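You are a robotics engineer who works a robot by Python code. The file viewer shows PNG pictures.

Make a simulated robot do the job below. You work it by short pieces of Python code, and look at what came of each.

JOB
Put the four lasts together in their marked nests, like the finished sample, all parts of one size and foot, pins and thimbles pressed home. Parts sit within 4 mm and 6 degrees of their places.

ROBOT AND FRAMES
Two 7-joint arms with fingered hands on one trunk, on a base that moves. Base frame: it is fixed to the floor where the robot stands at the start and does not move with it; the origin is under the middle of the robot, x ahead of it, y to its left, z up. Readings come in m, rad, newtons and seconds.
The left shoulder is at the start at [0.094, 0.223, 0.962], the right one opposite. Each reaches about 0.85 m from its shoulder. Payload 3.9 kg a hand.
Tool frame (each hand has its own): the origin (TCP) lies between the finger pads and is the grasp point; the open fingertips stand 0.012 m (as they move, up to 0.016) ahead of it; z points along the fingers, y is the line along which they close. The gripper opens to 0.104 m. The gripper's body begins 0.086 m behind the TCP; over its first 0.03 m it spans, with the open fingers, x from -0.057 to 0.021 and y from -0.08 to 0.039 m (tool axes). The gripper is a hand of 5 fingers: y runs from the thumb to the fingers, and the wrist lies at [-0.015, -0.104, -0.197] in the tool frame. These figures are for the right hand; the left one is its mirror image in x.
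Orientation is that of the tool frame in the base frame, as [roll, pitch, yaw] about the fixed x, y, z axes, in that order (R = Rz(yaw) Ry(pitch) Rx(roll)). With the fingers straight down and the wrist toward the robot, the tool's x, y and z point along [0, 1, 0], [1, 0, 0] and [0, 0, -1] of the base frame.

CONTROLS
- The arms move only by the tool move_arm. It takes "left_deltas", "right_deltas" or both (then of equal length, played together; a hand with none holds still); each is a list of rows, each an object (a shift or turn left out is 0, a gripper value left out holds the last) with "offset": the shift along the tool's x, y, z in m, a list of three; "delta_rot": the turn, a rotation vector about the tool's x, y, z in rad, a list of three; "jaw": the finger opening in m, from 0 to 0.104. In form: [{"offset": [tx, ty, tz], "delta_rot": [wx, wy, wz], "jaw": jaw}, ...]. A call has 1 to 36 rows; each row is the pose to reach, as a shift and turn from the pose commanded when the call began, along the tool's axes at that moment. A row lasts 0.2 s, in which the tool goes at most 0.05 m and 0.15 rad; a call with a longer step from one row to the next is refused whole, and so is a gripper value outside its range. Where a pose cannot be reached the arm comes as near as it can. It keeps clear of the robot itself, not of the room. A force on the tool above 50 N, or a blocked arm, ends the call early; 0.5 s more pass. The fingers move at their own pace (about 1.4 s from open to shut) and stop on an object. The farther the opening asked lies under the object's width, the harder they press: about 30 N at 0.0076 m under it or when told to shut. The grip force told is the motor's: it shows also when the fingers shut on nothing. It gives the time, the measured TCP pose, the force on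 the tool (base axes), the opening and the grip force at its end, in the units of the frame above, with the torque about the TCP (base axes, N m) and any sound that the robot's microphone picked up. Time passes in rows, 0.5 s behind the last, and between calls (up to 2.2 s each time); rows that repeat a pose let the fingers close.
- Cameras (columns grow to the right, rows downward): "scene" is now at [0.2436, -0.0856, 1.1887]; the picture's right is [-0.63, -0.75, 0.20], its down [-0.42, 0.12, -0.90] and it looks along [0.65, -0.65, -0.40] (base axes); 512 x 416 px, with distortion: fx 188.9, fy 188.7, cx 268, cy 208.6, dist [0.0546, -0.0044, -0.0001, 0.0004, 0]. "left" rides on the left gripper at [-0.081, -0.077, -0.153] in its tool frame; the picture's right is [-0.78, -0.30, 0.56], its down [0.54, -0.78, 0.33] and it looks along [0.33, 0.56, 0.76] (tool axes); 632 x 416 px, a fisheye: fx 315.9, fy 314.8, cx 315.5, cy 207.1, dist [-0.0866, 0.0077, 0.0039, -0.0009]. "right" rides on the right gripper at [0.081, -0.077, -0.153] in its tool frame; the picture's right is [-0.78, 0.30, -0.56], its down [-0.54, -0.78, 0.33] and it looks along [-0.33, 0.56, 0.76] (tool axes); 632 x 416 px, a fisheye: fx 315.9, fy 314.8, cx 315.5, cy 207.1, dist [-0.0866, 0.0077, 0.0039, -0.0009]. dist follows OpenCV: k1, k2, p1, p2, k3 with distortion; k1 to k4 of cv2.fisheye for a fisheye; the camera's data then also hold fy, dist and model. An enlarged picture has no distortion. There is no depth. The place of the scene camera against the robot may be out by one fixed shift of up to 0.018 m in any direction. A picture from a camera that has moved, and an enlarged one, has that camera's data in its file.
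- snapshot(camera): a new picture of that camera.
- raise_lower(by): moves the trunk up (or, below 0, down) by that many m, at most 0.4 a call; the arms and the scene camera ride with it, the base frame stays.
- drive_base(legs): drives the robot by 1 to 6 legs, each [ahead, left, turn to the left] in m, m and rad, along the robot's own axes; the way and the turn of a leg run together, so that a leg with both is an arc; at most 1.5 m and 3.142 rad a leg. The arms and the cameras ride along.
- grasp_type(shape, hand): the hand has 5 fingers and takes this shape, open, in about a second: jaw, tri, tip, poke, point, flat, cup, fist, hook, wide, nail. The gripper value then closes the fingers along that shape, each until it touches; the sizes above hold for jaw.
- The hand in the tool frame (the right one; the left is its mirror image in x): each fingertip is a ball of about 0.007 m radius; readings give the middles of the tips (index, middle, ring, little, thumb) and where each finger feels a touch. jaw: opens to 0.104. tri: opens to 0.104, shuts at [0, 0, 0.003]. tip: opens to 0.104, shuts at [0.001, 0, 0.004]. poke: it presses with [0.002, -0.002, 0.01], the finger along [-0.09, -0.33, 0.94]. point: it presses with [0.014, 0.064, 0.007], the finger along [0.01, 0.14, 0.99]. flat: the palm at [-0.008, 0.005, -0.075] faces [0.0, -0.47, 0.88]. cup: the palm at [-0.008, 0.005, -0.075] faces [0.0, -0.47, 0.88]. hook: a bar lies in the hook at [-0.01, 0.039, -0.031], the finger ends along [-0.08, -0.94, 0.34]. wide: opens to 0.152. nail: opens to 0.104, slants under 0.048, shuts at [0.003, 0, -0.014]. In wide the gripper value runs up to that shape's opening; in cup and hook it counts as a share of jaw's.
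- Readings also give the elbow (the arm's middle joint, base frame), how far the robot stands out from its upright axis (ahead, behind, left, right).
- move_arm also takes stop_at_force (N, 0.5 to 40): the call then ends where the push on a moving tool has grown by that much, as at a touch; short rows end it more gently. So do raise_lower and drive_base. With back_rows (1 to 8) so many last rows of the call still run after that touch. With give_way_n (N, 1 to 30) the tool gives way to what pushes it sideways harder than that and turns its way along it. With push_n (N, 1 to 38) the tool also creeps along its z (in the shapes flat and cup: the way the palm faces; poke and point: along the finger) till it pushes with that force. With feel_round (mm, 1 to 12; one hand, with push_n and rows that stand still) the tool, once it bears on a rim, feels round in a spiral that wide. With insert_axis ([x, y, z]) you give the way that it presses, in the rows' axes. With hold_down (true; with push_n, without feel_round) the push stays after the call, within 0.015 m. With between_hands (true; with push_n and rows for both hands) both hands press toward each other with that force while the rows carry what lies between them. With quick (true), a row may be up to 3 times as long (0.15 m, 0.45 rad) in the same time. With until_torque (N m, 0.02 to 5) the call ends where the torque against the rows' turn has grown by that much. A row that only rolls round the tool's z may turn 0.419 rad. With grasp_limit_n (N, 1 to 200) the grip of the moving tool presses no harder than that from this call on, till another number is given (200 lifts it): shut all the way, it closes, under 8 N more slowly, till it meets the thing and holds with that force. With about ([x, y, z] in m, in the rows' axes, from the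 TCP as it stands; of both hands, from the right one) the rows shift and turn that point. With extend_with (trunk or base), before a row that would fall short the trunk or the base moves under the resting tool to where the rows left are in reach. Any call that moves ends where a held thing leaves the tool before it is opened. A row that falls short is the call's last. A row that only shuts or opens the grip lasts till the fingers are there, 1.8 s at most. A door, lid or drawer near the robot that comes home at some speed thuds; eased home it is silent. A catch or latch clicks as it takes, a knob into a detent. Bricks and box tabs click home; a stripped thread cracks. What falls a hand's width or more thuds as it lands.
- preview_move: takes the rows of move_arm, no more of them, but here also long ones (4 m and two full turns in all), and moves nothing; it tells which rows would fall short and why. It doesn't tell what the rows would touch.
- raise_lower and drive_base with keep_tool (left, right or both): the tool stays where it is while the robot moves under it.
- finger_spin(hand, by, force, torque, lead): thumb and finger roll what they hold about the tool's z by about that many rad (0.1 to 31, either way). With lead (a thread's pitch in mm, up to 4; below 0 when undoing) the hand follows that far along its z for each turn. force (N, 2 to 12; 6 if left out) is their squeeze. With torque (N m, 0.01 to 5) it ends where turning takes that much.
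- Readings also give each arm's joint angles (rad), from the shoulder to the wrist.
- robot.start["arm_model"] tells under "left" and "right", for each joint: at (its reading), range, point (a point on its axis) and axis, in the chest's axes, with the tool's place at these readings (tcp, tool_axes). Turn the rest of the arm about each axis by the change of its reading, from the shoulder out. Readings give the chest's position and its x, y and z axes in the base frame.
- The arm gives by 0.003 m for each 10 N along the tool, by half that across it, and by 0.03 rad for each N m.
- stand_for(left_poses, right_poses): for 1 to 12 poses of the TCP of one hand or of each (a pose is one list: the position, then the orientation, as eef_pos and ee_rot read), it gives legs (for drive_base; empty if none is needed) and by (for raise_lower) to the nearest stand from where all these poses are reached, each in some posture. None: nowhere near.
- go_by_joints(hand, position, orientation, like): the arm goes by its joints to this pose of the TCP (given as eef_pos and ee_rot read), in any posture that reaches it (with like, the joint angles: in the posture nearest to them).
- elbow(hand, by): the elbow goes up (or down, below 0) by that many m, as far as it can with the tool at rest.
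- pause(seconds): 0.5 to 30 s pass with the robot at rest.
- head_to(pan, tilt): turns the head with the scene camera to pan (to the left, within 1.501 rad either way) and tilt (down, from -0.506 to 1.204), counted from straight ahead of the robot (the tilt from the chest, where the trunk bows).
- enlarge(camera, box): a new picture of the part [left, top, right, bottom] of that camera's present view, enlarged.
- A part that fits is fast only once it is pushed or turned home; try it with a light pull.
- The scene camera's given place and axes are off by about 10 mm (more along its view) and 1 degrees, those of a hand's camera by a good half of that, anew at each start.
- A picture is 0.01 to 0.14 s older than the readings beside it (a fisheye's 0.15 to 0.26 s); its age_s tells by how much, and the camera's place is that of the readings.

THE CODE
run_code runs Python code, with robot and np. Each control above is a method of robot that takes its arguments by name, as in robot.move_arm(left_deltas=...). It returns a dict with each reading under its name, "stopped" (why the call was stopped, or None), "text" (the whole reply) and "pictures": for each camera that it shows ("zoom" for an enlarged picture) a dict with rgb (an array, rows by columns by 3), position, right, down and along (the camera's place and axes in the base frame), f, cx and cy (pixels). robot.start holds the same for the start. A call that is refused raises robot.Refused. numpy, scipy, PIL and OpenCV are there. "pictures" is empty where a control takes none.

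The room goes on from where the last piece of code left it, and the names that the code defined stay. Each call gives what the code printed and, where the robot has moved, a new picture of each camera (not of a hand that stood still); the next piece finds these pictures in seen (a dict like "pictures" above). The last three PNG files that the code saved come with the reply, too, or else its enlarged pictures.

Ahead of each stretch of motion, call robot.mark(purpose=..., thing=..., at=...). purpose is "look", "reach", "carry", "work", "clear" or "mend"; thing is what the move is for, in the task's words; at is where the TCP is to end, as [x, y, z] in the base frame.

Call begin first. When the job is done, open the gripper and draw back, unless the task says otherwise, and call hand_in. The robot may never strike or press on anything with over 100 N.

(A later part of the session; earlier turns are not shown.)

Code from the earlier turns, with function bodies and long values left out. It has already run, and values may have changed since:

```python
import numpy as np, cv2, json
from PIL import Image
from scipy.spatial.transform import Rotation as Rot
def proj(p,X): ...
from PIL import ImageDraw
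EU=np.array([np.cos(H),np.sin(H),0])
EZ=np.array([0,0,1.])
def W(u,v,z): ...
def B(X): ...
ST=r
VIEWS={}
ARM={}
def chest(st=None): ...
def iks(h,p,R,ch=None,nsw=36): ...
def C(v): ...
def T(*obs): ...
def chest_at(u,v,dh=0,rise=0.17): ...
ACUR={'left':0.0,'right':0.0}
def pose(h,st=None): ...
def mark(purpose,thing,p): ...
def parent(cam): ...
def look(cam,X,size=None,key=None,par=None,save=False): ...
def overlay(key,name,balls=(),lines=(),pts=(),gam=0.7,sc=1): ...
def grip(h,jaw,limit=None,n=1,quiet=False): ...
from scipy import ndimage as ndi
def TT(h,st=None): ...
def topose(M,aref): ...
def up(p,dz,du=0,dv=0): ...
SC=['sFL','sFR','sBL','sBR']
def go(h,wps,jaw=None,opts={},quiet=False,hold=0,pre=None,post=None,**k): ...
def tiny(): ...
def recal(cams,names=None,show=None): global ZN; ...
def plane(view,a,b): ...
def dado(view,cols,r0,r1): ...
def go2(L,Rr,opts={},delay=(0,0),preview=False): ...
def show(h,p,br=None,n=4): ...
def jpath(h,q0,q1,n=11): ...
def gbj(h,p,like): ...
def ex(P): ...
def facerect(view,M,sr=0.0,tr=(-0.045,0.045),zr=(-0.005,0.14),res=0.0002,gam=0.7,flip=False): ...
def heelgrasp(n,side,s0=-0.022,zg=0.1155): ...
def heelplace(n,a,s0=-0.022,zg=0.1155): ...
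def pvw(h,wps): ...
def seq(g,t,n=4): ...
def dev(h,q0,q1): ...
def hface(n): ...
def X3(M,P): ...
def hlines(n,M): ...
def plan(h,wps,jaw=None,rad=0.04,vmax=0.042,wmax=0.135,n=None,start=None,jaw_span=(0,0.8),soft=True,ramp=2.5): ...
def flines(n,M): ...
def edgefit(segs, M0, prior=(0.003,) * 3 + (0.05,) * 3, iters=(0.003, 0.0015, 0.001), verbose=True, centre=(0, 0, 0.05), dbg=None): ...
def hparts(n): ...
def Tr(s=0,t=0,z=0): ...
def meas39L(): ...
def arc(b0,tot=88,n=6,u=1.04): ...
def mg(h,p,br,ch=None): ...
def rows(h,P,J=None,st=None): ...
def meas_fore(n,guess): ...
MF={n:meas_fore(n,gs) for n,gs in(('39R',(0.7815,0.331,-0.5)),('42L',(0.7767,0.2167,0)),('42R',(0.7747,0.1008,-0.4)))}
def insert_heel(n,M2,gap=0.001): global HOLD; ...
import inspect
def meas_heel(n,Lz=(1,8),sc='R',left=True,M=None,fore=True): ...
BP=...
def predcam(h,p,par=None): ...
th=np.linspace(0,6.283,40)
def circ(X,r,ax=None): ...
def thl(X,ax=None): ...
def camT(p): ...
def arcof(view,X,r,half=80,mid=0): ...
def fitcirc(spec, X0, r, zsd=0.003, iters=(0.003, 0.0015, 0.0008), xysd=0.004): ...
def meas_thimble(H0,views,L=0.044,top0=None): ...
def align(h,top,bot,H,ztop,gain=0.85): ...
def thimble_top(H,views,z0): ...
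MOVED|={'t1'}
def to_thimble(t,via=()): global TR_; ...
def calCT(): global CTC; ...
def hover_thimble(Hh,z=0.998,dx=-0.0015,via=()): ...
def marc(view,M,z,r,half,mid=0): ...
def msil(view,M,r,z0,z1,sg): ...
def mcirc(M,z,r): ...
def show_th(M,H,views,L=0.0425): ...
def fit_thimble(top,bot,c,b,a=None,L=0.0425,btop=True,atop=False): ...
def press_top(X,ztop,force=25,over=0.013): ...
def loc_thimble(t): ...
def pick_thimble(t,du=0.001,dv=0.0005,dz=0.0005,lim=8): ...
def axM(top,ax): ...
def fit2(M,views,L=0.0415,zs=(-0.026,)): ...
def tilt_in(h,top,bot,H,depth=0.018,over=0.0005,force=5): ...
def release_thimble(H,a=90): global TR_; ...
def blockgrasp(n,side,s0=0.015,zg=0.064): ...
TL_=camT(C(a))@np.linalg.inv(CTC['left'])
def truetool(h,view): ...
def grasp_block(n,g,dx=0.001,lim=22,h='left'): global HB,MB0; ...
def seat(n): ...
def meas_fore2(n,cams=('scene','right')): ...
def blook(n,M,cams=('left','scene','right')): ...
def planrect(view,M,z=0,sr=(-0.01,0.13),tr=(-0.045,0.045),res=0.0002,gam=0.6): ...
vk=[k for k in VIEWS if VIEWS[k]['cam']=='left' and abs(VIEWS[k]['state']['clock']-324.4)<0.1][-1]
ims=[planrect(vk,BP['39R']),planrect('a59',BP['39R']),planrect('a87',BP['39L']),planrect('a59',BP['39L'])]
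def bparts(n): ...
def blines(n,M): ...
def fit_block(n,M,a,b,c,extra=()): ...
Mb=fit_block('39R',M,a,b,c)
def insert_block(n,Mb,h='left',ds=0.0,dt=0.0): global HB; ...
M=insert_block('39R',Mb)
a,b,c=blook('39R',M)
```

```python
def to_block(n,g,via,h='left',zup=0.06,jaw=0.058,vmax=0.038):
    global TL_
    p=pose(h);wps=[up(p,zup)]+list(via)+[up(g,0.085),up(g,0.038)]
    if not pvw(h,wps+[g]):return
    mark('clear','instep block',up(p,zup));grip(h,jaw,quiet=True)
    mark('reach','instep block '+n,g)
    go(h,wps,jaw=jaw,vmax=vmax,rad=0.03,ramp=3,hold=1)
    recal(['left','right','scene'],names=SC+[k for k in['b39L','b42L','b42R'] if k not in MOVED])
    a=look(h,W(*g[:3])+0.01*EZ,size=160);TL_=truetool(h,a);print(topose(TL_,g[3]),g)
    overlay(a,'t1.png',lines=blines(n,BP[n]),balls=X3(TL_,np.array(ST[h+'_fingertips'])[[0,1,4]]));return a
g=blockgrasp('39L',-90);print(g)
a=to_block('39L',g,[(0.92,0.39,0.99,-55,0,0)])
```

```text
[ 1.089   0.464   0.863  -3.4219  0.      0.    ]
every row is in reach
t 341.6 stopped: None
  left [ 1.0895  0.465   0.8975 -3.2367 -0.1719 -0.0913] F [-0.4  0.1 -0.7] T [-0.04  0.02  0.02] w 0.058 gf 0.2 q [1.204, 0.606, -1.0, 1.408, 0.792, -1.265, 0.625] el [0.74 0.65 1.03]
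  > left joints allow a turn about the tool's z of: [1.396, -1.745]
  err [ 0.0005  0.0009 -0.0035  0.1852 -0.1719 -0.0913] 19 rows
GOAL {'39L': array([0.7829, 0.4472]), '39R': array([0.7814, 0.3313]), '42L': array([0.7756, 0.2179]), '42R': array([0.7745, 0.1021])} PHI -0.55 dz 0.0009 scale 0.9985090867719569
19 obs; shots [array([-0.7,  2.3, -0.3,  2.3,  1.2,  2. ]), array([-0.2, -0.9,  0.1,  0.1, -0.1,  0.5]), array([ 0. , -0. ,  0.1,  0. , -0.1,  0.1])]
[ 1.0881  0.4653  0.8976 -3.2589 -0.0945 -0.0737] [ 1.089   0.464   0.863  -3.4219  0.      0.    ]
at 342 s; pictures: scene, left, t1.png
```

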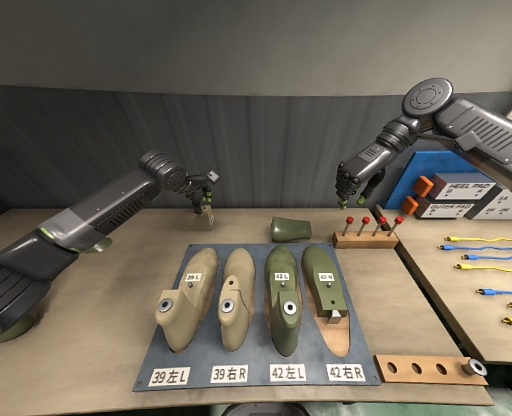

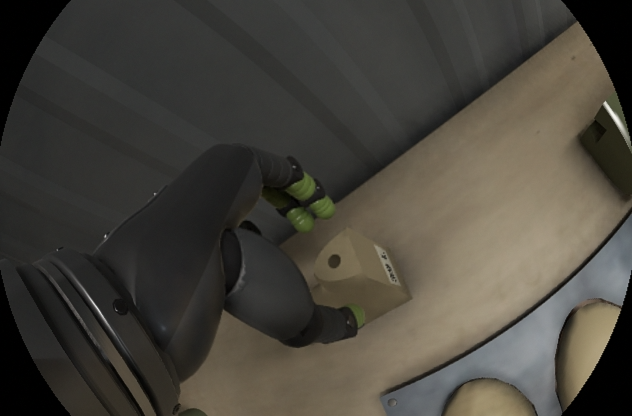

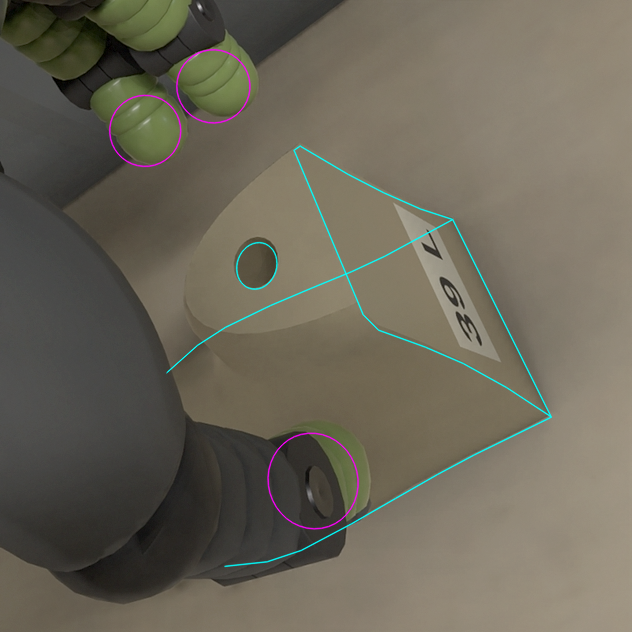

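```python
def carry_block(n,via,h='left',aref=-90,vmax=0.024):
    global HB
    mark('carry','instep block '+n,B(X3(seat(n),[0.016,0,0.064])[0]))
    p=pose(h);r=go(h,[up(p,0.01)],vmax=0.003,soft=False,ramp=2,quiet=True);print(r['stopped'],r[h+'_grip_width'],r[h+'_gripper_force'],B(r[h+'_wrist_force']))
    if r['stopped'] or r[h+'_grip_width']<0.024:return
    tg=topose(seat(n)@Tr(0.006,0,0.023)@np.linalg.inv(HB),aref);p=pose(h);wps=[up(p,0.05)]+list(via)+[up(tg,0.008,0.025),tg]
    if not pvw(h,wps):return
    r=go(h,wps,vmax=vmax,wmax=0.11,ramp=5,hold=1)
    if r['stopped']:return
    recal(['left','right','scene'],names=SC+[k for k in['b39L','b42L','b42R'] if k not in MOVED])
    M=TT(h)@HB;return M,blook(n,M)
r=grasp_block('39L',g);MOVED.add('b39L')
M,(a,b,c)=carry_block('39L',[(1.02,0.462,0.955,-25,0,0),(0.90,0.452,0.955,-80,0,0)])
```

```text
[ 0.0009 -0.0002 -0.0346 -0.163   0.0473  0.0368]
t 344.8 stopped: None
  left [ 1.0891  0.4652  0.8627 -3.2367 -0.1719 -0.0913] F [-0.5  1.2  1. ] T [-0.03 -0.02 -0.01] w 0.0329 gf 21.9 q [1.148, 0.595, -1.011, 1.381, 0.756, -1.199, 0.628] el [0.74 0.65 1.02]
  > left_mean force: [0.04, -0.1, 0.07]
  > left_touch: [[-0.0091, 0.0184, 0.0045], [0.0083, 0.0161, 0.0039], -, -, [-0.0005, -0.0208, 0.0033]]
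  > right_mean force: [-0.08, 0.04, -0.19]
  > left joints allow a turn about the tool's z of: [1.396, -1.745]
  tips [[-0.0085, 0.0236, 0.0038], [0.0086, 0.0206, 0.0042], [0.0249, -0.0067, -0.057], [0.0359, -0.0079, -0.0647], [-0.0002, -0.0255, 0.0029]]
None 0.0295 22.1 [-0.1947 -0.5021 -1.8   ]
every row is in reach
t 351.1 stopped: None
  left [  0.8056   0.4479   0.9378 -89.8107  -0.3438   0.1485] F [ 0.   0.6 -0.9] T [0.   0.   0.02] w 0.029 gf 22.1 q [1.002, 1.082, -0.819, 2.101, 1.801, -1.349, -0.649] el [0.62 0.77 1.06]
  > left_touch: [[-0.0098, 0.0166, 0.0033], [0.0079, 0.016, 0.0043], -, -, [-0.0013, -0.0196, 0.0029]]
  > left joints allow a turn about the tool's z of: [2.793, -1.222]
  err [-0.0019  0.0025 -0.0023 -0.5114  0.082   0.2457] 24 rows
GOAL {'39L': array([0.7828, 0.4472]), '39R': array([0.7814, 0.3313]), '42L': array([0.7756, 0.218 ]), '42R': array([0.7745, 0.1021])} PHI -0.55 dz 0.0009 scale 0.9984711263563242
36 obs; shots [array([ 1. ,  0.1, -0. , -0.3,  0.4, -0.2]), array([-0.7, -0.9, -0.2, -0.5, -0.7,  0.1]), array([ 0.1,  0. ,  0.1, -0.1,  0.2,  0.1])]
at 351 s; pictures: scene, left, t1.png, t2.png, t3.png
```

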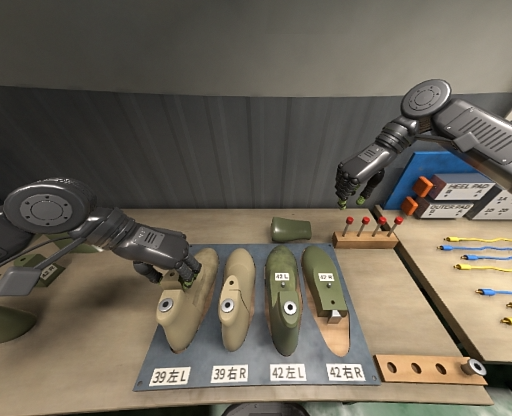

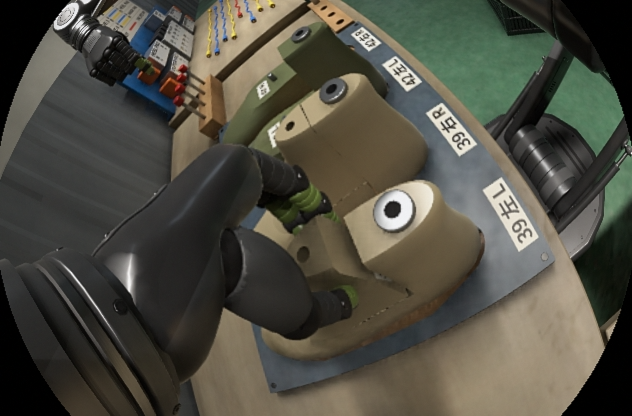

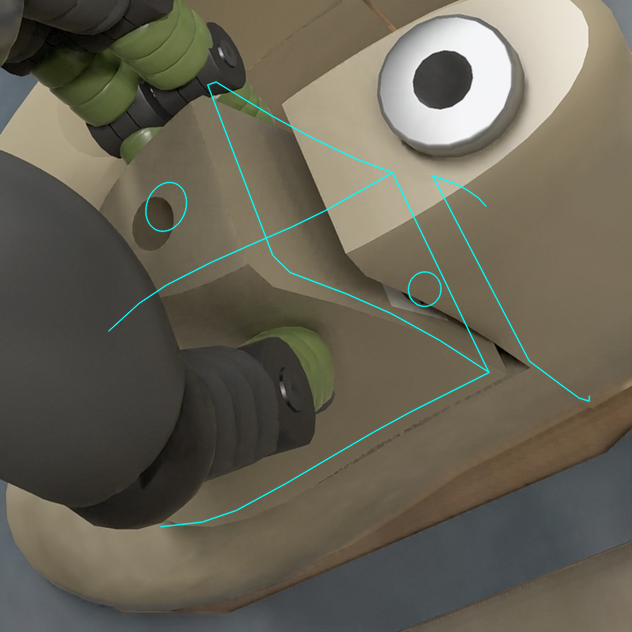

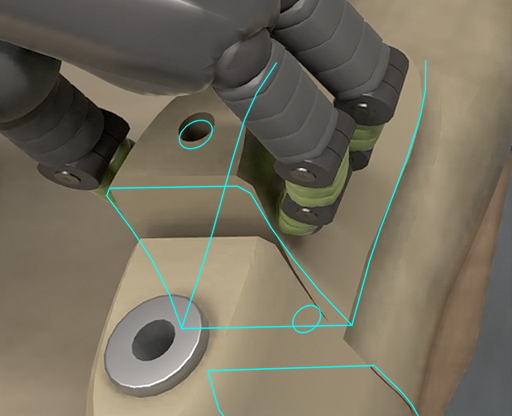

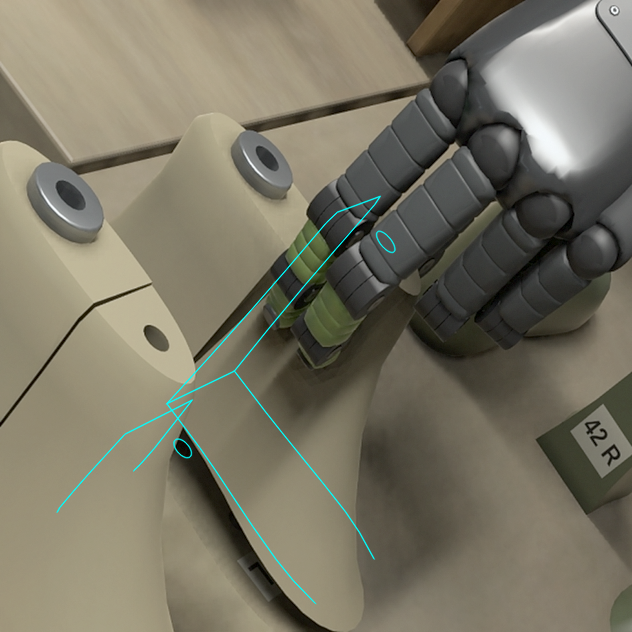

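```python
def pitched(M,deg,ctr=(0.015,0,0.06),dt=0.0015):
    D=np.eye(4);D[:3,:3]=Rot.from_euler('y',deg,degrees=True).as_matrix();return M@Tr(*ctr)@D@Tr(*(-np.array(ctr)))@Tr(0,dt,0)
q=bparts('39L')
def fit_block(n,M,a,b,c,extra=(),cR=(0,6),cRf=True):
    q=bparts(n)
    segs=[(a,q['hole']),(a,q['top']),(a,q['L']),(a,q['bL'][:6]),(b,q['hole']),(b,q['top']),(b,q['L'][3:]),(b,q['R'][3:]),(c,q['bR'][cR[0]:cR[1]])]+([(c,q['R'][:2])] if cRf else [])+list(extra)
    M=edgefit([s for s in segs if s[0]],M,iters=(0.003,0.0015,0.001,0.0007),centre=(0.02,0,0.05))
    D=np.linalg.inv(seat(n))@M;print('rel',D[:3,3],Rot.from_matrix(D[:3,:3]).as_rotvec(degrees=True))
    for i,k in enumerate((a,b,c)):
        if k:overlay(k,'t%d.png'%(i+1),lines=blines(n,M)+flines(n,MF[n]))
    return M
Mb=fit_block('39L',pitched(M,4),a,b,c,cR=(1,8),cRf=False,extra=[(b,q['bR'][:4])])
```

```text
fit [ 0.785   0.4505  0.8759 -0.0393  1.0356  5.2445] sd [0.0002 0.0001 0.0002 0.003  0.0039 0.0038]
   res [('v997', 17, -0.34), ('v997', 21, 0.44), ('v997', 59, 0.08), ('v997', 46, -0.0), ('v998', 17, -0.29), ('v998', 21, -0.47), ('v998', 16, 0.31), ('v998', 16, -0.13), ('v999', 48, -0.07), ('v998', 27, -0.02)]
rel [-0.0001  0.0052  0.0209] [ 1.0575  5.2449 -0.6021]
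at 351 s; pictures: t1.png, t2.png, t3.png
```

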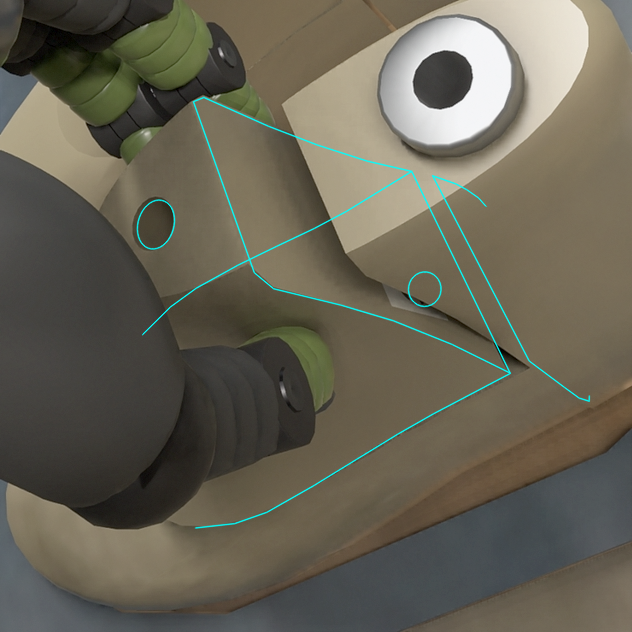

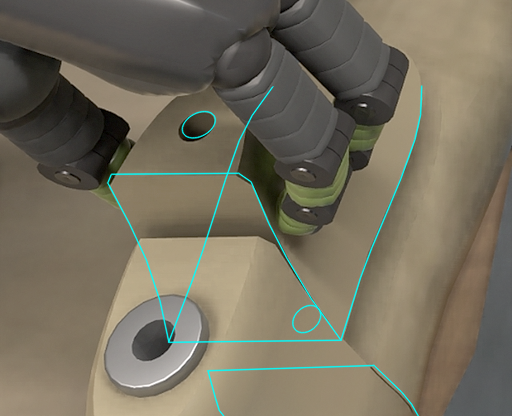

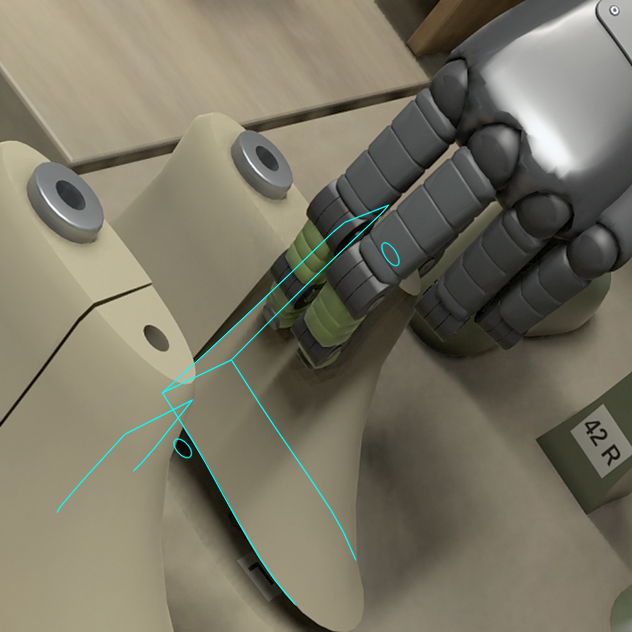

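```python
M=insert_block('39L',pitched(Mb,0.3,dt=0));a,b,c=blook('39L',M)
```

```text
[-0.0056 -0.0039 -0.0193  0.6444  5.5452 -1.0593]
t 354.5 stopped: stopped in row 14 (left hand): the force on the tool changed by as much as was asked; the commanded pose now lies on the row's line, as far along as the tool got
  left [  0.8014   0.4438   0.9205 -88.9512   4.8701  -0.8361] F [-0.4  0.2  0.8] T [ 0.02  0.05 -0.02] w 0.0294 gf 22.1 q [0.913, 1.14, -0.813, 2.189, 1.712, -1.215, -0.67] el [0.6  0.78 1.05]
  > left_touch: [[-0.0088, 0.0175, 0.004], [0.0084, 0.0157, 0.0038], -, -, [-0.0014, -0.0207, 0.0028]]
  > left joints allow a turn about the tool's z of: [2.967, -0.873]
  > stopped in row 14 (left hand): the force on the tool changed by as much as was asked; the commanded pose now lies on the row's line, as far along as the tool got
  err [ 0.0014 -0.0003  0.006   0.215  -0.3312  0.0747] 14 rows
by hold [ 0.001  -0.0002  0.0021]
at 355 s; pictures: scene, left, t1.png, t2.png, t3.png
```

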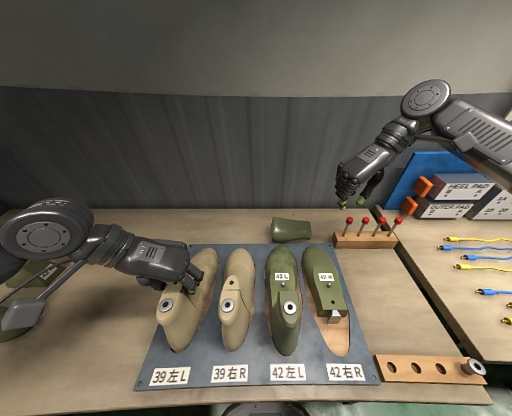

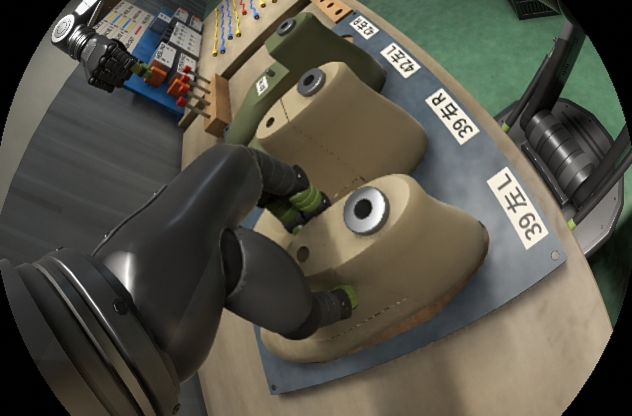

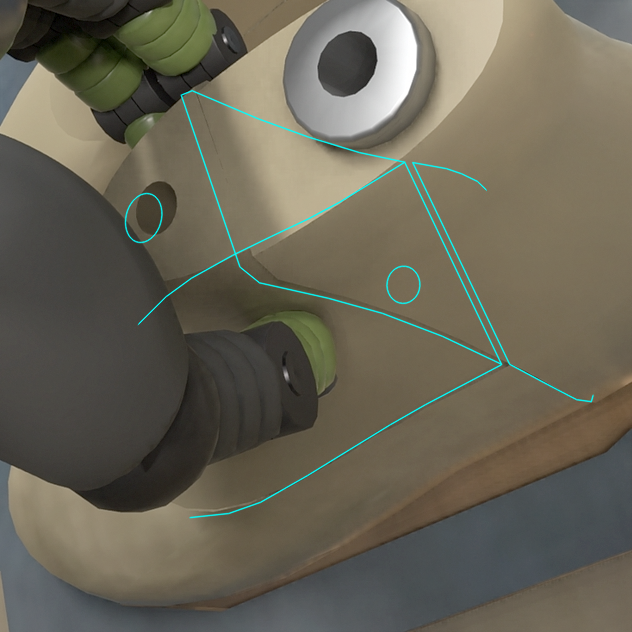

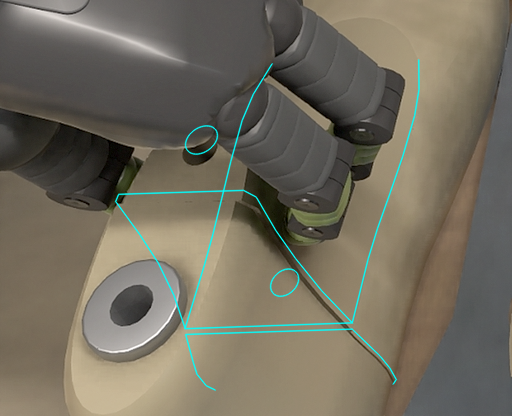

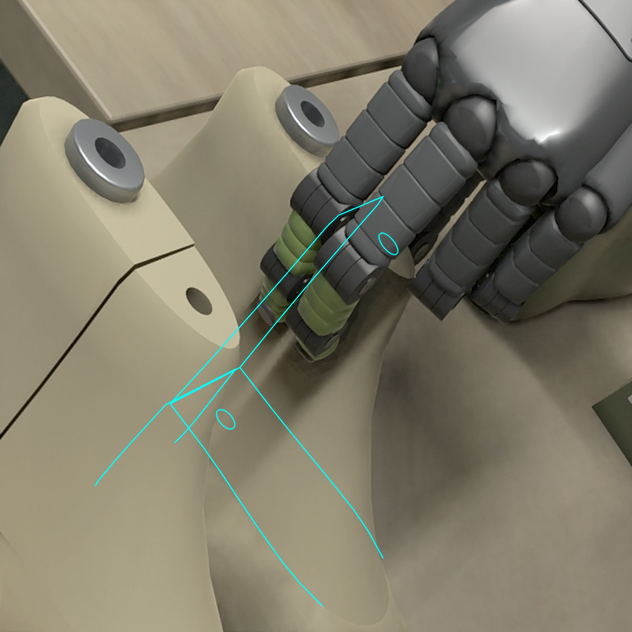

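```python
m=ARM['left'] if 'ARM' in globals() else None
print(robot.start['arm_model']['left'].keys() if isinstance(robot.start['arm_model']['left'],dict) else '')
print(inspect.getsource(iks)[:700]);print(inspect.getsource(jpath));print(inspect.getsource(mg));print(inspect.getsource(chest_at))
for bb in(0,-25,25):
    print('place b',bb)
    for br in(-1,1):show('left',(0.792,0.217,0.925,90,bb,0),br=br,n=1)
    print('pick')
    for br in(-1,1):show('left',(1.013,0.865,0.865,3.5,bb,0),br=br,n=1)
```

```text
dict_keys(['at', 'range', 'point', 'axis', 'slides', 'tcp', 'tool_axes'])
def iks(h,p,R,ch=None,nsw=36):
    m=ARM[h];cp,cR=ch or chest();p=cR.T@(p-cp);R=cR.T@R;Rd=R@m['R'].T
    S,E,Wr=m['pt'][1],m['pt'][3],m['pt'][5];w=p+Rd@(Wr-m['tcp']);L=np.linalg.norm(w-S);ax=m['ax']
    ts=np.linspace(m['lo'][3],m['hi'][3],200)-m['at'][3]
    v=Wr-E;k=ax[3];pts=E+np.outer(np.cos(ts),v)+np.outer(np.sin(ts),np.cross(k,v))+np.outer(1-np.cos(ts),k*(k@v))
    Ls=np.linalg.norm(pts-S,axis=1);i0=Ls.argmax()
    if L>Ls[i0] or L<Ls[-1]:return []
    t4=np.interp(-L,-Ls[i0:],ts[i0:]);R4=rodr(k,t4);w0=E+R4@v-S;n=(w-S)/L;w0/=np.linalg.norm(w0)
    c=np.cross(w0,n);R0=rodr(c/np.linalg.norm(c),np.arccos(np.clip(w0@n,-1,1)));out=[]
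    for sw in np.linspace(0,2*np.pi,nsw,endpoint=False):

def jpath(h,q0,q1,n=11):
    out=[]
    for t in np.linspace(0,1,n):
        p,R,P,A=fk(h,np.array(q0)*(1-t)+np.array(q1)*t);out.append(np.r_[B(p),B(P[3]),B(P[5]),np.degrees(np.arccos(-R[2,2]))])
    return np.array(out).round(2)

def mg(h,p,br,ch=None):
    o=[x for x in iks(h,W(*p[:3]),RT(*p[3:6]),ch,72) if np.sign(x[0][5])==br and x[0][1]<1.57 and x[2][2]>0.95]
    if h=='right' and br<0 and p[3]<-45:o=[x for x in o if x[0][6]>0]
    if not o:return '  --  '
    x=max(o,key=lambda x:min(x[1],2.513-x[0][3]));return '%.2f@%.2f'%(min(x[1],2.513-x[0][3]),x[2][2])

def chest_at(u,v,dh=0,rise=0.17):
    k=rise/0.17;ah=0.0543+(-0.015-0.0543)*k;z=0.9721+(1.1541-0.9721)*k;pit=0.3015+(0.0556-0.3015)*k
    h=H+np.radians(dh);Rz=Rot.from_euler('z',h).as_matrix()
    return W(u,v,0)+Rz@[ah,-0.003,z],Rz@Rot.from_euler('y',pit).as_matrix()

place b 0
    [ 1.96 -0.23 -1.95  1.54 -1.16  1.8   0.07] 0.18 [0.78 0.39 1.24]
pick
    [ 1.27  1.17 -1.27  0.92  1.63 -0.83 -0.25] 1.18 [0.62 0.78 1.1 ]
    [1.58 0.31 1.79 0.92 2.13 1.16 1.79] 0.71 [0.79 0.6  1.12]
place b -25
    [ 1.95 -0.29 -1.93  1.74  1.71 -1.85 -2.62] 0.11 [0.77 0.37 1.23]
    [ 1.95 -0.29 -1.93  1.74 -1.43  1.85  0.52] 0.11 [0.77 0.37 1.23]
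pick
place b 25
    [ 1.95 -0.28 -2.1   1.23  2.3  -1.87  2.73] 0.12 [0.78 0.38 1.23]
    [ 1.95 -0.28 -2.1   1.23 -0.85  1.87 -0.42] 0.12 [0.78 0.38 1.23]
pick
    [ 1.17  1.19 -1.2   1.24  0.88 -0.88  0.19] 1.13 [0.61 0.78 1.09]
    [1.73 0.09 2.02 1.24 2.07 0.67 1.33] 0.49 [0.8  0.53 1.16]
at 355 s; pictures: none, as the robot has not moved
```

```python
print(ARM['left']['lo'],ARM['left']['hi'],ARM['right']['lo'],ARM['right']['hi'])
for v in(0.266,0.2,0.15,0.1,0.05):
    ch=chest_at(0.447,v)
    print(v,'place',mg('left',(0.792,0.217,0.925,90,0,0),1,ch),mg('left',(0.792,0.217,0.925,90,0,0),-1,ch),'pick',mg('left',(1.013,0.865,0.865,3.5,0,0),1,ch),mg('left',(1.013,0.865,0.865,3.5,0,0),-1,ch))
for dh in(-15,-30):
    ch=chest_at(0.447,0.266,dh)
    print('turn',dh,'place',mg('left',(0.792,0.217,0.925,90,0,0),1,ch),mg('left',(0.792,0.217,0.925,90,0,0),-1,ch),'pick',mg('left',(1.013,0.865,0.865,3.5,0,0),1,ch),mg('left',(1.013,0.865,0.865,3.5,0,0),-1,ch))
for p in [(1.05,0.45,0.865,90,0,0),(1.03,0.35,0.865,90,0,0),(1.03,0.35,0.865,75,0,0),(1.03,0.35,0.865,60,0,0),(0.95,0.6,0.865,90,0,0),(0.9,0.65,0.865,90,0,0)]:
    print(p,'left-',mg('left',p,-1),'right-',mg('right',p,-1), 'left flipped',mg('left',(p[0],p[1],p[2],p[3]-180,0,0),-1))
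o=show('left',(0.792,0.217,0.925,90,0,0),br=None,n=8)
```

```text
[-1.1519 -0.4014 -2.5656  0.0349 -2.8623 -2.0071 -3.002 ] [2.9671 2.5656 2.5656 2.5133 2.8623 2.0071 3.002 ] [-1.1519 -0.4014 -2.5656  0.0349 -2.8623 -2.0071 -3.002 ] [2.9671 2.5656 2.5656 2.5133 2.8623 2.0071 3.002 ]
0.266 place   --     --   pick   --     --  
0.2 place   --     --   pick   --     --  
0.15 place   --     --   pick   --     --  
0.1 place   --     --   pick   --     --  
0.05 place   --     --   pick   --     --  
turn -15 place   --     --   pick   --     --  
turn -30 place   --     --   pick   --     --  
(1.05, 0.45, 0.865, 90, 0, 0) left- 0.37@1.17 right-   --   left flipped 0.72@1.10
(1.03, 0.35, 0.865, 90, 0, 0) left- 0.31@1.16 right- 0.34@1.10 left flipped 0.83@1.09
(1.03, 0.35, 0.865, 75, 0, 0) left- 0.39@1.18 right- 0.45@1.10 left flipped 0.65@1.10
(1.03, 0.35, 0.865, 60, 0, 0) left- 0.48@1.17 right- 0.51@1.09 left flipped 0.45@1.11
(0.95, 0.6, 0.865, 90, 0, 0) left- 0.35@1.18 right-   --   left flipped 0.69@1.11
(0.9, 0.65, 0.865, 90, 0, 0) left- 0.35@1.19 right-   --   left flipped 0.67@1.11
    [ 1.96 -0.23 -1.95  1.54 -1.16  1.8   0.07] 0.18 [0.78 0.39 1.24]
    [ 1.88 -0.2  -1.87  1.54 -1.24  1.89  0.1 ] 0.12 [0.79 0.4  1.21]
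    [ 2.21 -0.35 -2.17  1.54 -0.9   1.56 -0.08] 0.05 [0.74 0.36 1.3 ]
at 355 s; pictures: none, as the robot has not moved
```

```python
import dis,types
def gl(co):
    s={i.argval for i in dis.get_instructions(co) if i.opname=='LOAD_GLOBAL'}
    for k_ in co.co_consts:
        if isinstance(k_,types.CodeType):s|=gl(k_)
    return s
mine={'H','a','b','c','g','q','m','S','th','M','P','R_','D','X','k','e','p','r','h','n','t','top','bot','Hh','HH','HT','CT','off','d','tt','A_','B_','Ml','Mt','Mb','Mq','Mv','ok','segs','ims','im','i','j','v','o','ch','bb','aa','br','ft','fb','f','gl','tg','pre','gp','Rg','hp','bad','ks','vk','Xs','Tg'}
for nm,f_ in list(globals().items()):
    if isinstance(f_,types.FunctionType) and f_.__code__.co_filename.startswith('code'):
        s_=gl(f_.__code__)&mine
        if s_:print(nm,s_,f_.__code__.co_filename)
```

```text
chest_at {'H'} code19
meas39L {'hp'} code99
circ {'th'} code127
calCT {'CT'} code138
mcirc {'th'} code142
bparts {'th'} code178
gl {'gl'} code186
meas_fore2 {'HH'} code175
at 355 s; pictures: none, as the robot has not moved
```

```python
HEAD=np.arctan2(EU[1],EU[0])
def chest_at(u,v,dh=0,rise=0.17):
    k=rise/0.17;ah=0.0543+(-0.015-0.0543)*k;z=0.9721+(1.1541-0.9721)*k;pit=0.3015+(0.0556-0.3015)*k
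    h=HEAD+np.radians(dh);Rz=Rot.from_euler('z',h).as_matrix()
    return W(u,v,0)+Rz@[ah,-0.003,z],Rz@Rot.from_euler('y',pit).as_matrix()
print(B(chest()[0]),B(chest_at(0.447,0.266)[0]),ST['robot x, y, heading'])
for v in(0.266,0.2,0.15,0.1,0.05):
    ch=chest_at(0.447,v)
    print(v,'place',mg('left',(0.792,0.217,0.925,90,0,0),1,ch),mg('left',(0.792,0.217,0.925,90,0,0),-1,ch),'pick',mg('left',(1.013,0.865,0.865,3.5,0,0),1,ch),mg('left',(1.013,0.865,0.865,3.5,0,0),-1,ch))
for dh in(-15,-30,15):
    ch=chest_at(0.447,0.266,dh)
    print('turn',dh,'place',mg('left',(0.792,0.217,0.925,90,0,0),1,ch),mg('left',(0.792,0.217,0.925,90,0,0),-1,ch),'pick',mg('left',(1.013,0.865,0.865,3.5,0,0),1,ch),mg('left',(1.013,0.865,0.865,3.5,0,0),-1,ch))
```

```text
[0.4369 0.2645 1.1454] [0.432  0.263  1.1541] [0.5006, -0.1466, -0.835]
0.266 place 0.17@1.23   --   pick 0.72@1.12 1.17@1.10
0.2 place 0.30@1.26 0.06@1.35 pick   --     --  
0.15 place 0.40@1.29 0.10@1.37 pick   --     --  
0.1 place 0.40@1.29 0.04@1.37 pick   --     --  
0.05 place 0.36@1.29 0.01@1.38 pick   --     --  
turn -15 place 0.35@1.29 0.14@1.22 pick 0.70@1.14 1.08@1.07
turn -30 place 0.39@1.28 0.26@1.24 pick 0.69@1.14 0.73@0.99
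turn 15 place   --     --   pick   --     --
at 355 s; pictures: none, as the robot has not moved
```

```python
parL=parent('left')
Pq=np.array([W(0.80,0.445,0.944),W(0.80,0.445,1.0),W(0.797,0.332,0.944),W(0.797,0.332,1.0),W(0.792,0.216,0.96),W(0.775,0.102,0.87),W(0.745,0.102,0.96)])
for p in [(1.0,0.58,1.03,-110,0,0),(0.97,0.6,1.05,-105,0,0),(0.97,0.62,1.03,-115,0,0),(0.95,0.62,1.06,-110,0,0),(0.95,0.62,1.03,-105,0,12),(0.95,0.62,1.03,-105,0,-12)]:
    q_=predcam('left',p,parL);print(p,B(q_['position']),proj(q_,Pq).round(0).tolist(),mg('left',p,-1))
```

```text
(1.0, 0.58, 1.03, -110, 0, 0) [0.9541 0.6777 1.1867] [[409.0, 63.0], [389.0, 29.0], [350.0, 43.0], [328.0, 17.0], [303.0, 26.0], [306.0, 43.0], [289.0, 7.0]] 0.24@1.22
(0.97, 0.6, 1.05, -105, 0, 0) [0.9158 0.6933 1.2067] [[405.0, 82.0], [385.0, 51.0], [352.0, 55.0], [331.0, 29.0], [310.0, 32.0], [314.0, 44.0], [299.0, 9.0]] 0.30@1.23
(0.97, 0.62, 1.03, -115, 0, 0) [0.9328 0.7213 1.1867] [[356.0, 77.0], [331.0, 47.0], [305.0, 63.0], [281.0, 40.0], [264.0, 49.0], [271.0, 64.0], [253.0, 30.0]] 0.20@1.23
(0.95, 0.62, 1.06, -110, 0, 0) [0.9041 0.7177 1.2167] [[372.0, 97.0], [350.0, 69.0], [323.0, 73.0], [302.0, 51.0], [284.0, 53.0], [290.0, 64.0], [273.0, 30.0]] 0.25@1.24
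(0.95, 0.62, 1.03, -105, 0, 12) [0.8869 0.6802 1.1991] [[353.0, 47.0], [330.0, 17.0], [298.0, 19.0], [275.0, -4.0], [256.0, -2.0], [263.0, 8.0], [246.0, -26.0]] 0.43@1.24
(0.95, 0.62, 1.03, -105, 0, -12) [0.9038 0.7431 1.1675] [[399.0, 107.0], [375.0, 74.0], [357.0, 85.0], [335.0, 59.0], [323.0, 65.0], [333.0, 81.0], [318.0, 45.0]] 0.21@1.20
at 355 s; pictures: none, as the robot has not moved
```

```python
Xp=W(1.003,-0.02,0.89);c=look('right',Xp,size=110);b=look('scene',W(1.003,-0.06,0.88),size=80)
def pinl(X,ax=None):
    ax=EZ if ax is None else ax
    return [circ(X-0.002*ax,0.01,ax),circ(X-0.018*ax,0.01,ax),circ(X-0.075*ax,0.004,ax)]
PIN=[W(1.003,v,0.918) for v in(0.004,-0.044,-0.092,-0.140)]
overlay(c,'t1.png',lines=sum([pinl(x) for x in PIN[:2]],[]),sc=1.5);overlay(b,'t2.png',lines=sum([pinl(x) for x in PIN],[]),sc=2)
k=[k for k in VIEWS if VIEWS[k]['cam']=='left' and abs(VIEWS[k]['state']['clock']-ST['clock'])<0.1]
a=look('left',W(1.003,-0.06,0.88),size=70);overlay(a,'t3.png',lines=sum([pinl(x) for x in PIN],[]),sc=1.5)
```

```text
at 355 s; pictures: t1.png, t2.png, t3.png
```

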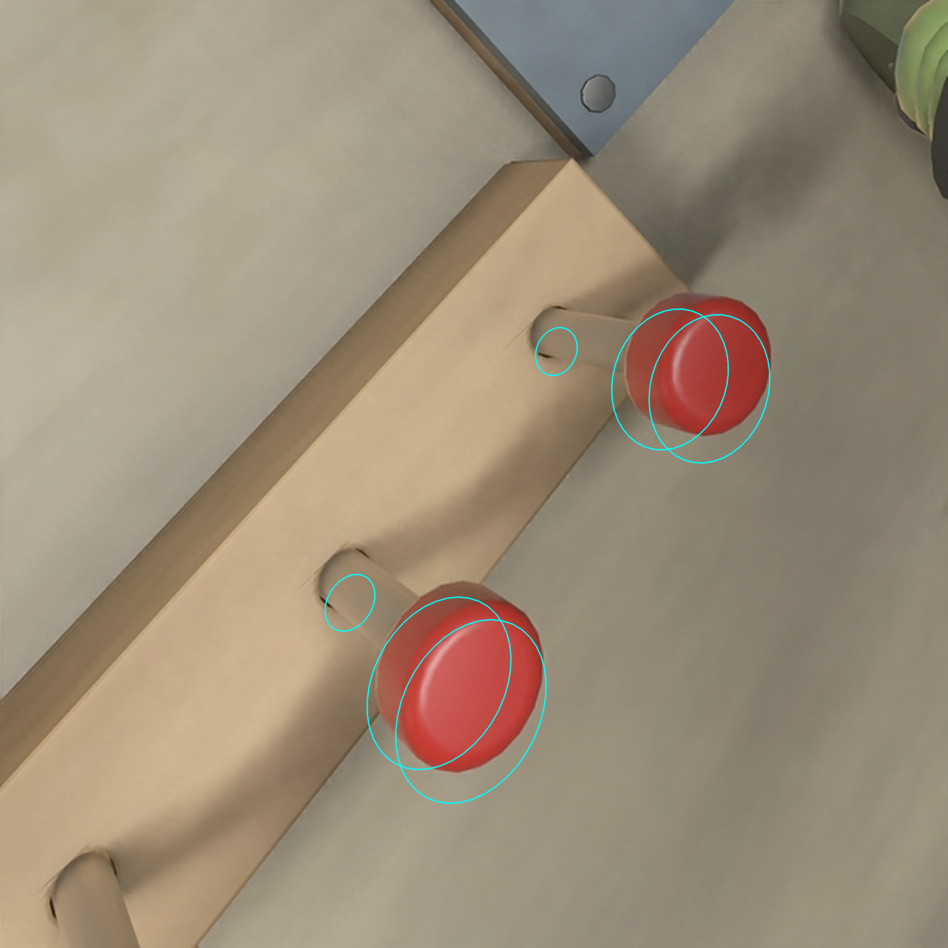

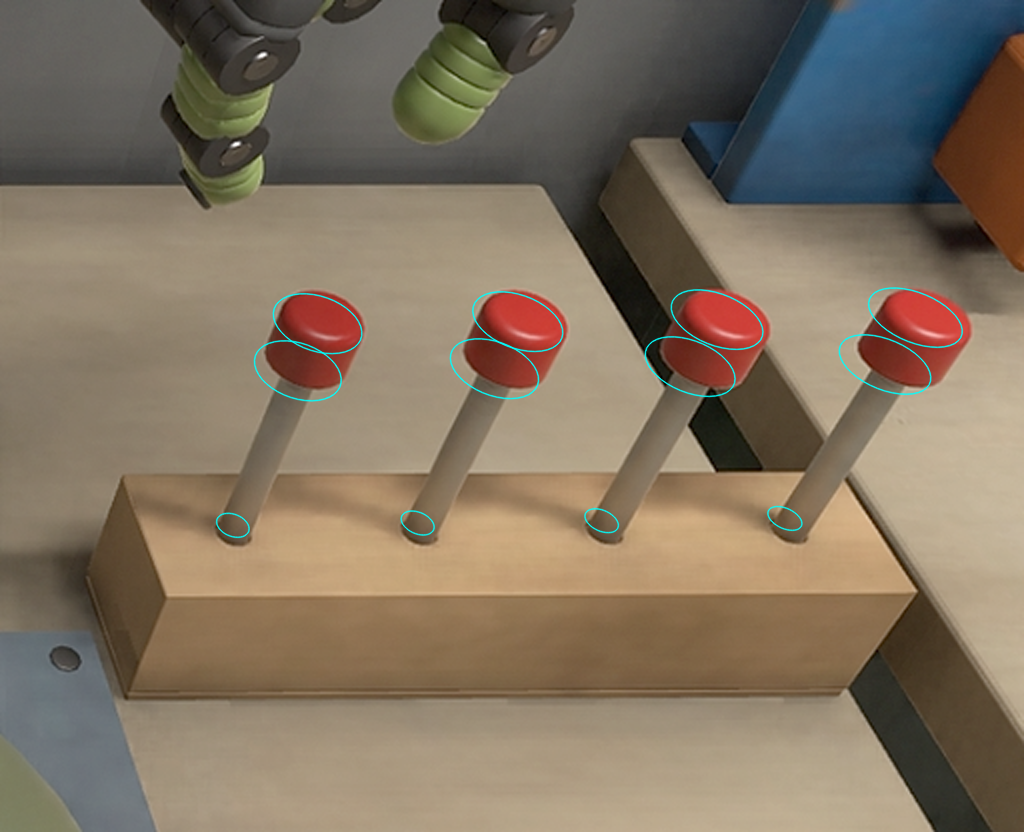

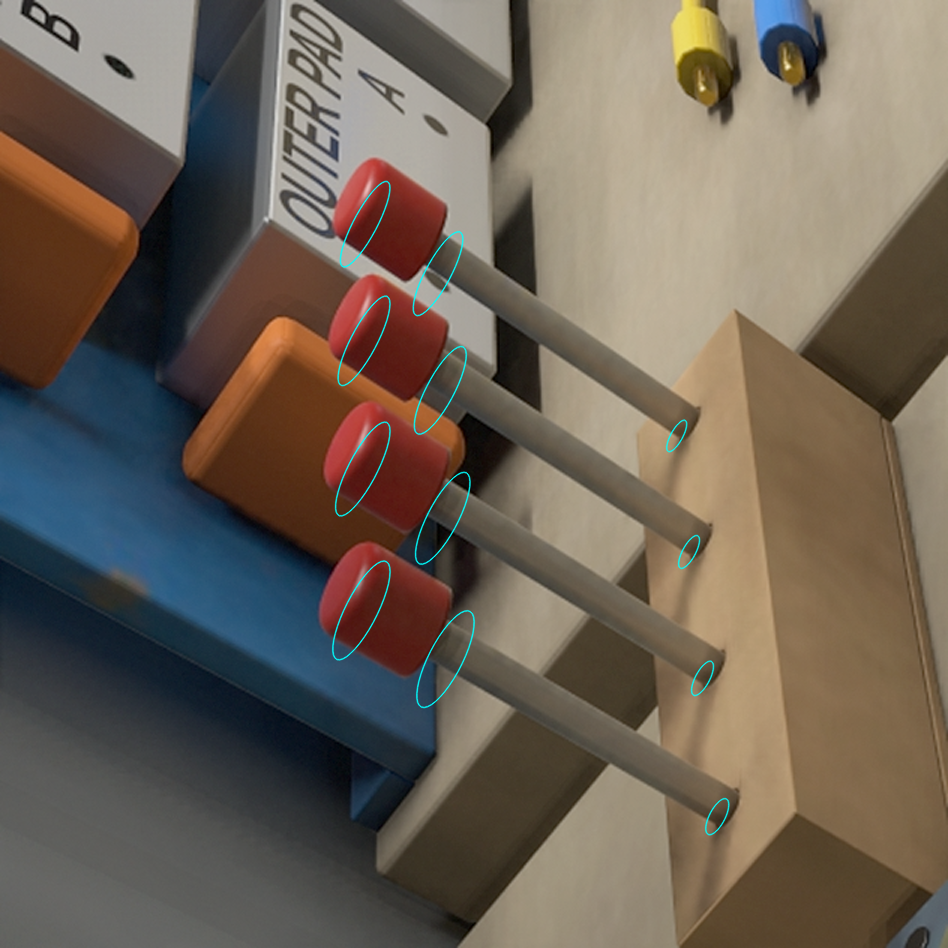

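```python
def redblobs(v):
    im=VIEWS[v]['rgb'].astype(float);mk=(im[...,0]>1.7*im[...,1])&(im[...,0]>1.7*im[...,2])&(im[...,1]<1.35*im[...,2]+6)&(im[...,0]>60)
    mk=ndi.binary_fill_holes(ndi.binary_closing(mk,iterations=1));lb,n_=ndi.label(ndi.binary_opening(mk,iterations=2));return [(np.array(ndi.center_of_mass(lb==i))[::-1],(lb==i).sum()) for i in range(1,n_+1) if (lb==i).sum()>300]
print(redblobs(c),redblobs(b),redblobs(a))
obsA=[(385/1.5,608/1.5),(387/1.5,466/1.5),(389/1.5,336/1.5),(391/1.5,219/1.5)]
obsB=[(315/2,339/2),(515/2,339/2),(715/2,339/2),(915/2,338/2)];obsC=[(698/1.5,364/1.5),(460/1.5,677/1.5)]
for i in range(4):
    o_=[(a,)+obsA[i],(b,)+obsB[i]]+([(c,)+obsC[i]] if i<2 else []);X_,e_=T(*o_);print(X_,e_);PIN[i]=W(*X_)
print(T((a,726/1.5,804/1.5),(b,235/2,533/2),(c,553/1.5,332/1.5)))
```

```text
[(array([465.6152, 242.239 ]), np.int64(7234)), (array([306.164 , 451.5491]), np.int64(10388))] [(array([357.727, 168.365]), np.int64(1956)), (array([457.601 , 168.0471]), np.int64(1975)), (array([157.8485, 168.9811]), np.int64(1742)), (array([257.7582, 168.8732]), np.int64(1853))] [(array([ 7.8995, 50.6472]), np.int64(428)), (array([259.9958, 138.1646]), np.int64(2891)), (array([220.1906, 200.4288]), np.int64(5870)), (array([256.4714, 299.947 ]), np.int64(3055)), (array([249.4765, 387.8911]), np.int64(2359))]
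[0.9998 0.0051 0.9136] [0.4 0.3 0.5]
[ 0.9994 -0.0428  0.9133] [0.4 0.3 0.5]
[ 0.9988 -0.091   0.9131] [0.1 0.1]
[ 0.9986 -0.1395  0.9128] [0.2 0.2]
(array([0.9993, 0.0051, 0.8439]), array([0.5, 0.4, 0.7]))
at 355 s; pictures: none, as the robot has not moved
```

```python
PIN=[W(0.9997-0.0004*i,0.0051-0.048*i,0.9133) for i in range(4)]
pL=pose('left');LV=np.array((0.96,0.62,1.03,-100,0,-6));X_=B(PIN[0])
Ls=dict(wps=[up(pL,0.065),LV],vmax=0.035,ramp=3);Rs=dict(wps=[(X_[0],X_[1],0.98,92,0,0),(X_[0],X_[1],0.942,90,0,0)],jaw=0.034,vmax=0.014,rad=0.02)
go2(Ls,Rs,preview=True)
mark('clear','instep block 39L',LV);grip('left',0.058,quiet=True)
mark('reach','pin',(X_[0],X_[1],0.9165))
go2(Ls,Rs)
recal(['left','right','scene'],names=SC+['b42L','b42R'])
c=look('right',PIN[0]+0.005*EZ,size=120);TR_=truetool('right',c);print(topose(TR_,90))
def pinl(X,ax=None):
    ax=EZ if ax is None else ax
    return [circ(X+0.006*ax,0.01,ax),circ(X-0.009*ax,0.01,ax),circ(X+0.009*ax,0.007,ax),circ(X-0.0695*ax,0.004,ax)]
overlay(c,'t1.png',lines=pinl(PIN[0]),balls=X3(TR_,np.array(ST['right_fingertips'])[[0,4]]))
a=look('left',W(0.79,0.39,0.92),size=130);overlay(a,'t2.png')
```

```text
13 every row is in reach
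left fingertips at the last pose, as now bent (base frame): [[1.084, -0.284, 1.028], [1.095, -0.298, 1.028], [1.132, -0.293, 1.095], [1.139, -0.303, 1.1], [1.128, -0.265, 1.024]]
right fingertips at the last pose, as now bent (base frame): [[0.703, -0.711, 0.938], [0.688, -0.736, 0.989], [0.696, -0.751, 0.998], [0.703, -0.76, 1.004], [0.665, -0.745, 0.939]]
t 360.1 stopped: None
  left [   0.96      0.6199    1.0302 -100.3531    0.2292   -6.1646] F [-0.2  0.2 -0.3] T [-0.01  0.05  0.  ] w 0.0582 gf 0.0 q [1.459, 0.853, -0.892, 0.953, 1.95, -1.953, -1.449] el [0.71 0.72 1.12]
  right [ 0.9997  0.0038  0.9433 89.9835 -0.2865  0.034 ] F [0.2 0.6 0.7] T [-0.03  0.01 -0.03] w 0.0347 gf 0.2 q [1.497, 0.754, -1.319, 1.096, 2.025, -1.463, -1.271] el [ 0.72 -0.17  1.12]
  > left joints allow a turn about the tool's z of: [0.175, -4.538]
  > right joints allow a turn about the tool's z of: [4.363, -0.873]
  err left [-0.     -0.0001  0.0002 -0.3531  0.2292 -0.1646]
  err right [-0.     -0.0013  0.0013 -0.0165 -0.2865  0.034 ]
GOAL {'39L': array([0.7828, 0.4472]), '39R': array([0.7813, 0.3313]), '42L': array([0.7756, 0.218 ]), '42R': array([0.7745, 0.1022])} PHI -0.54 dz 0.0009 scale 0.9984365343636942
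18 obs; shots [array([ 0.3, -0.1,  0.2, -1. , -0.2, -0.7]), array([-0.4, -0.4,  0.4, -0.6,  0.7,  0.5]), array([ 0.3,  0.1,  0.2, -0. ,  0.3,  0. ])]
[ 0.9982  0.0051  0.9425 89.9655 -0.1558  0.0066]
at 360 s; pictures: scene, right, left, t1.png, t2.png
```

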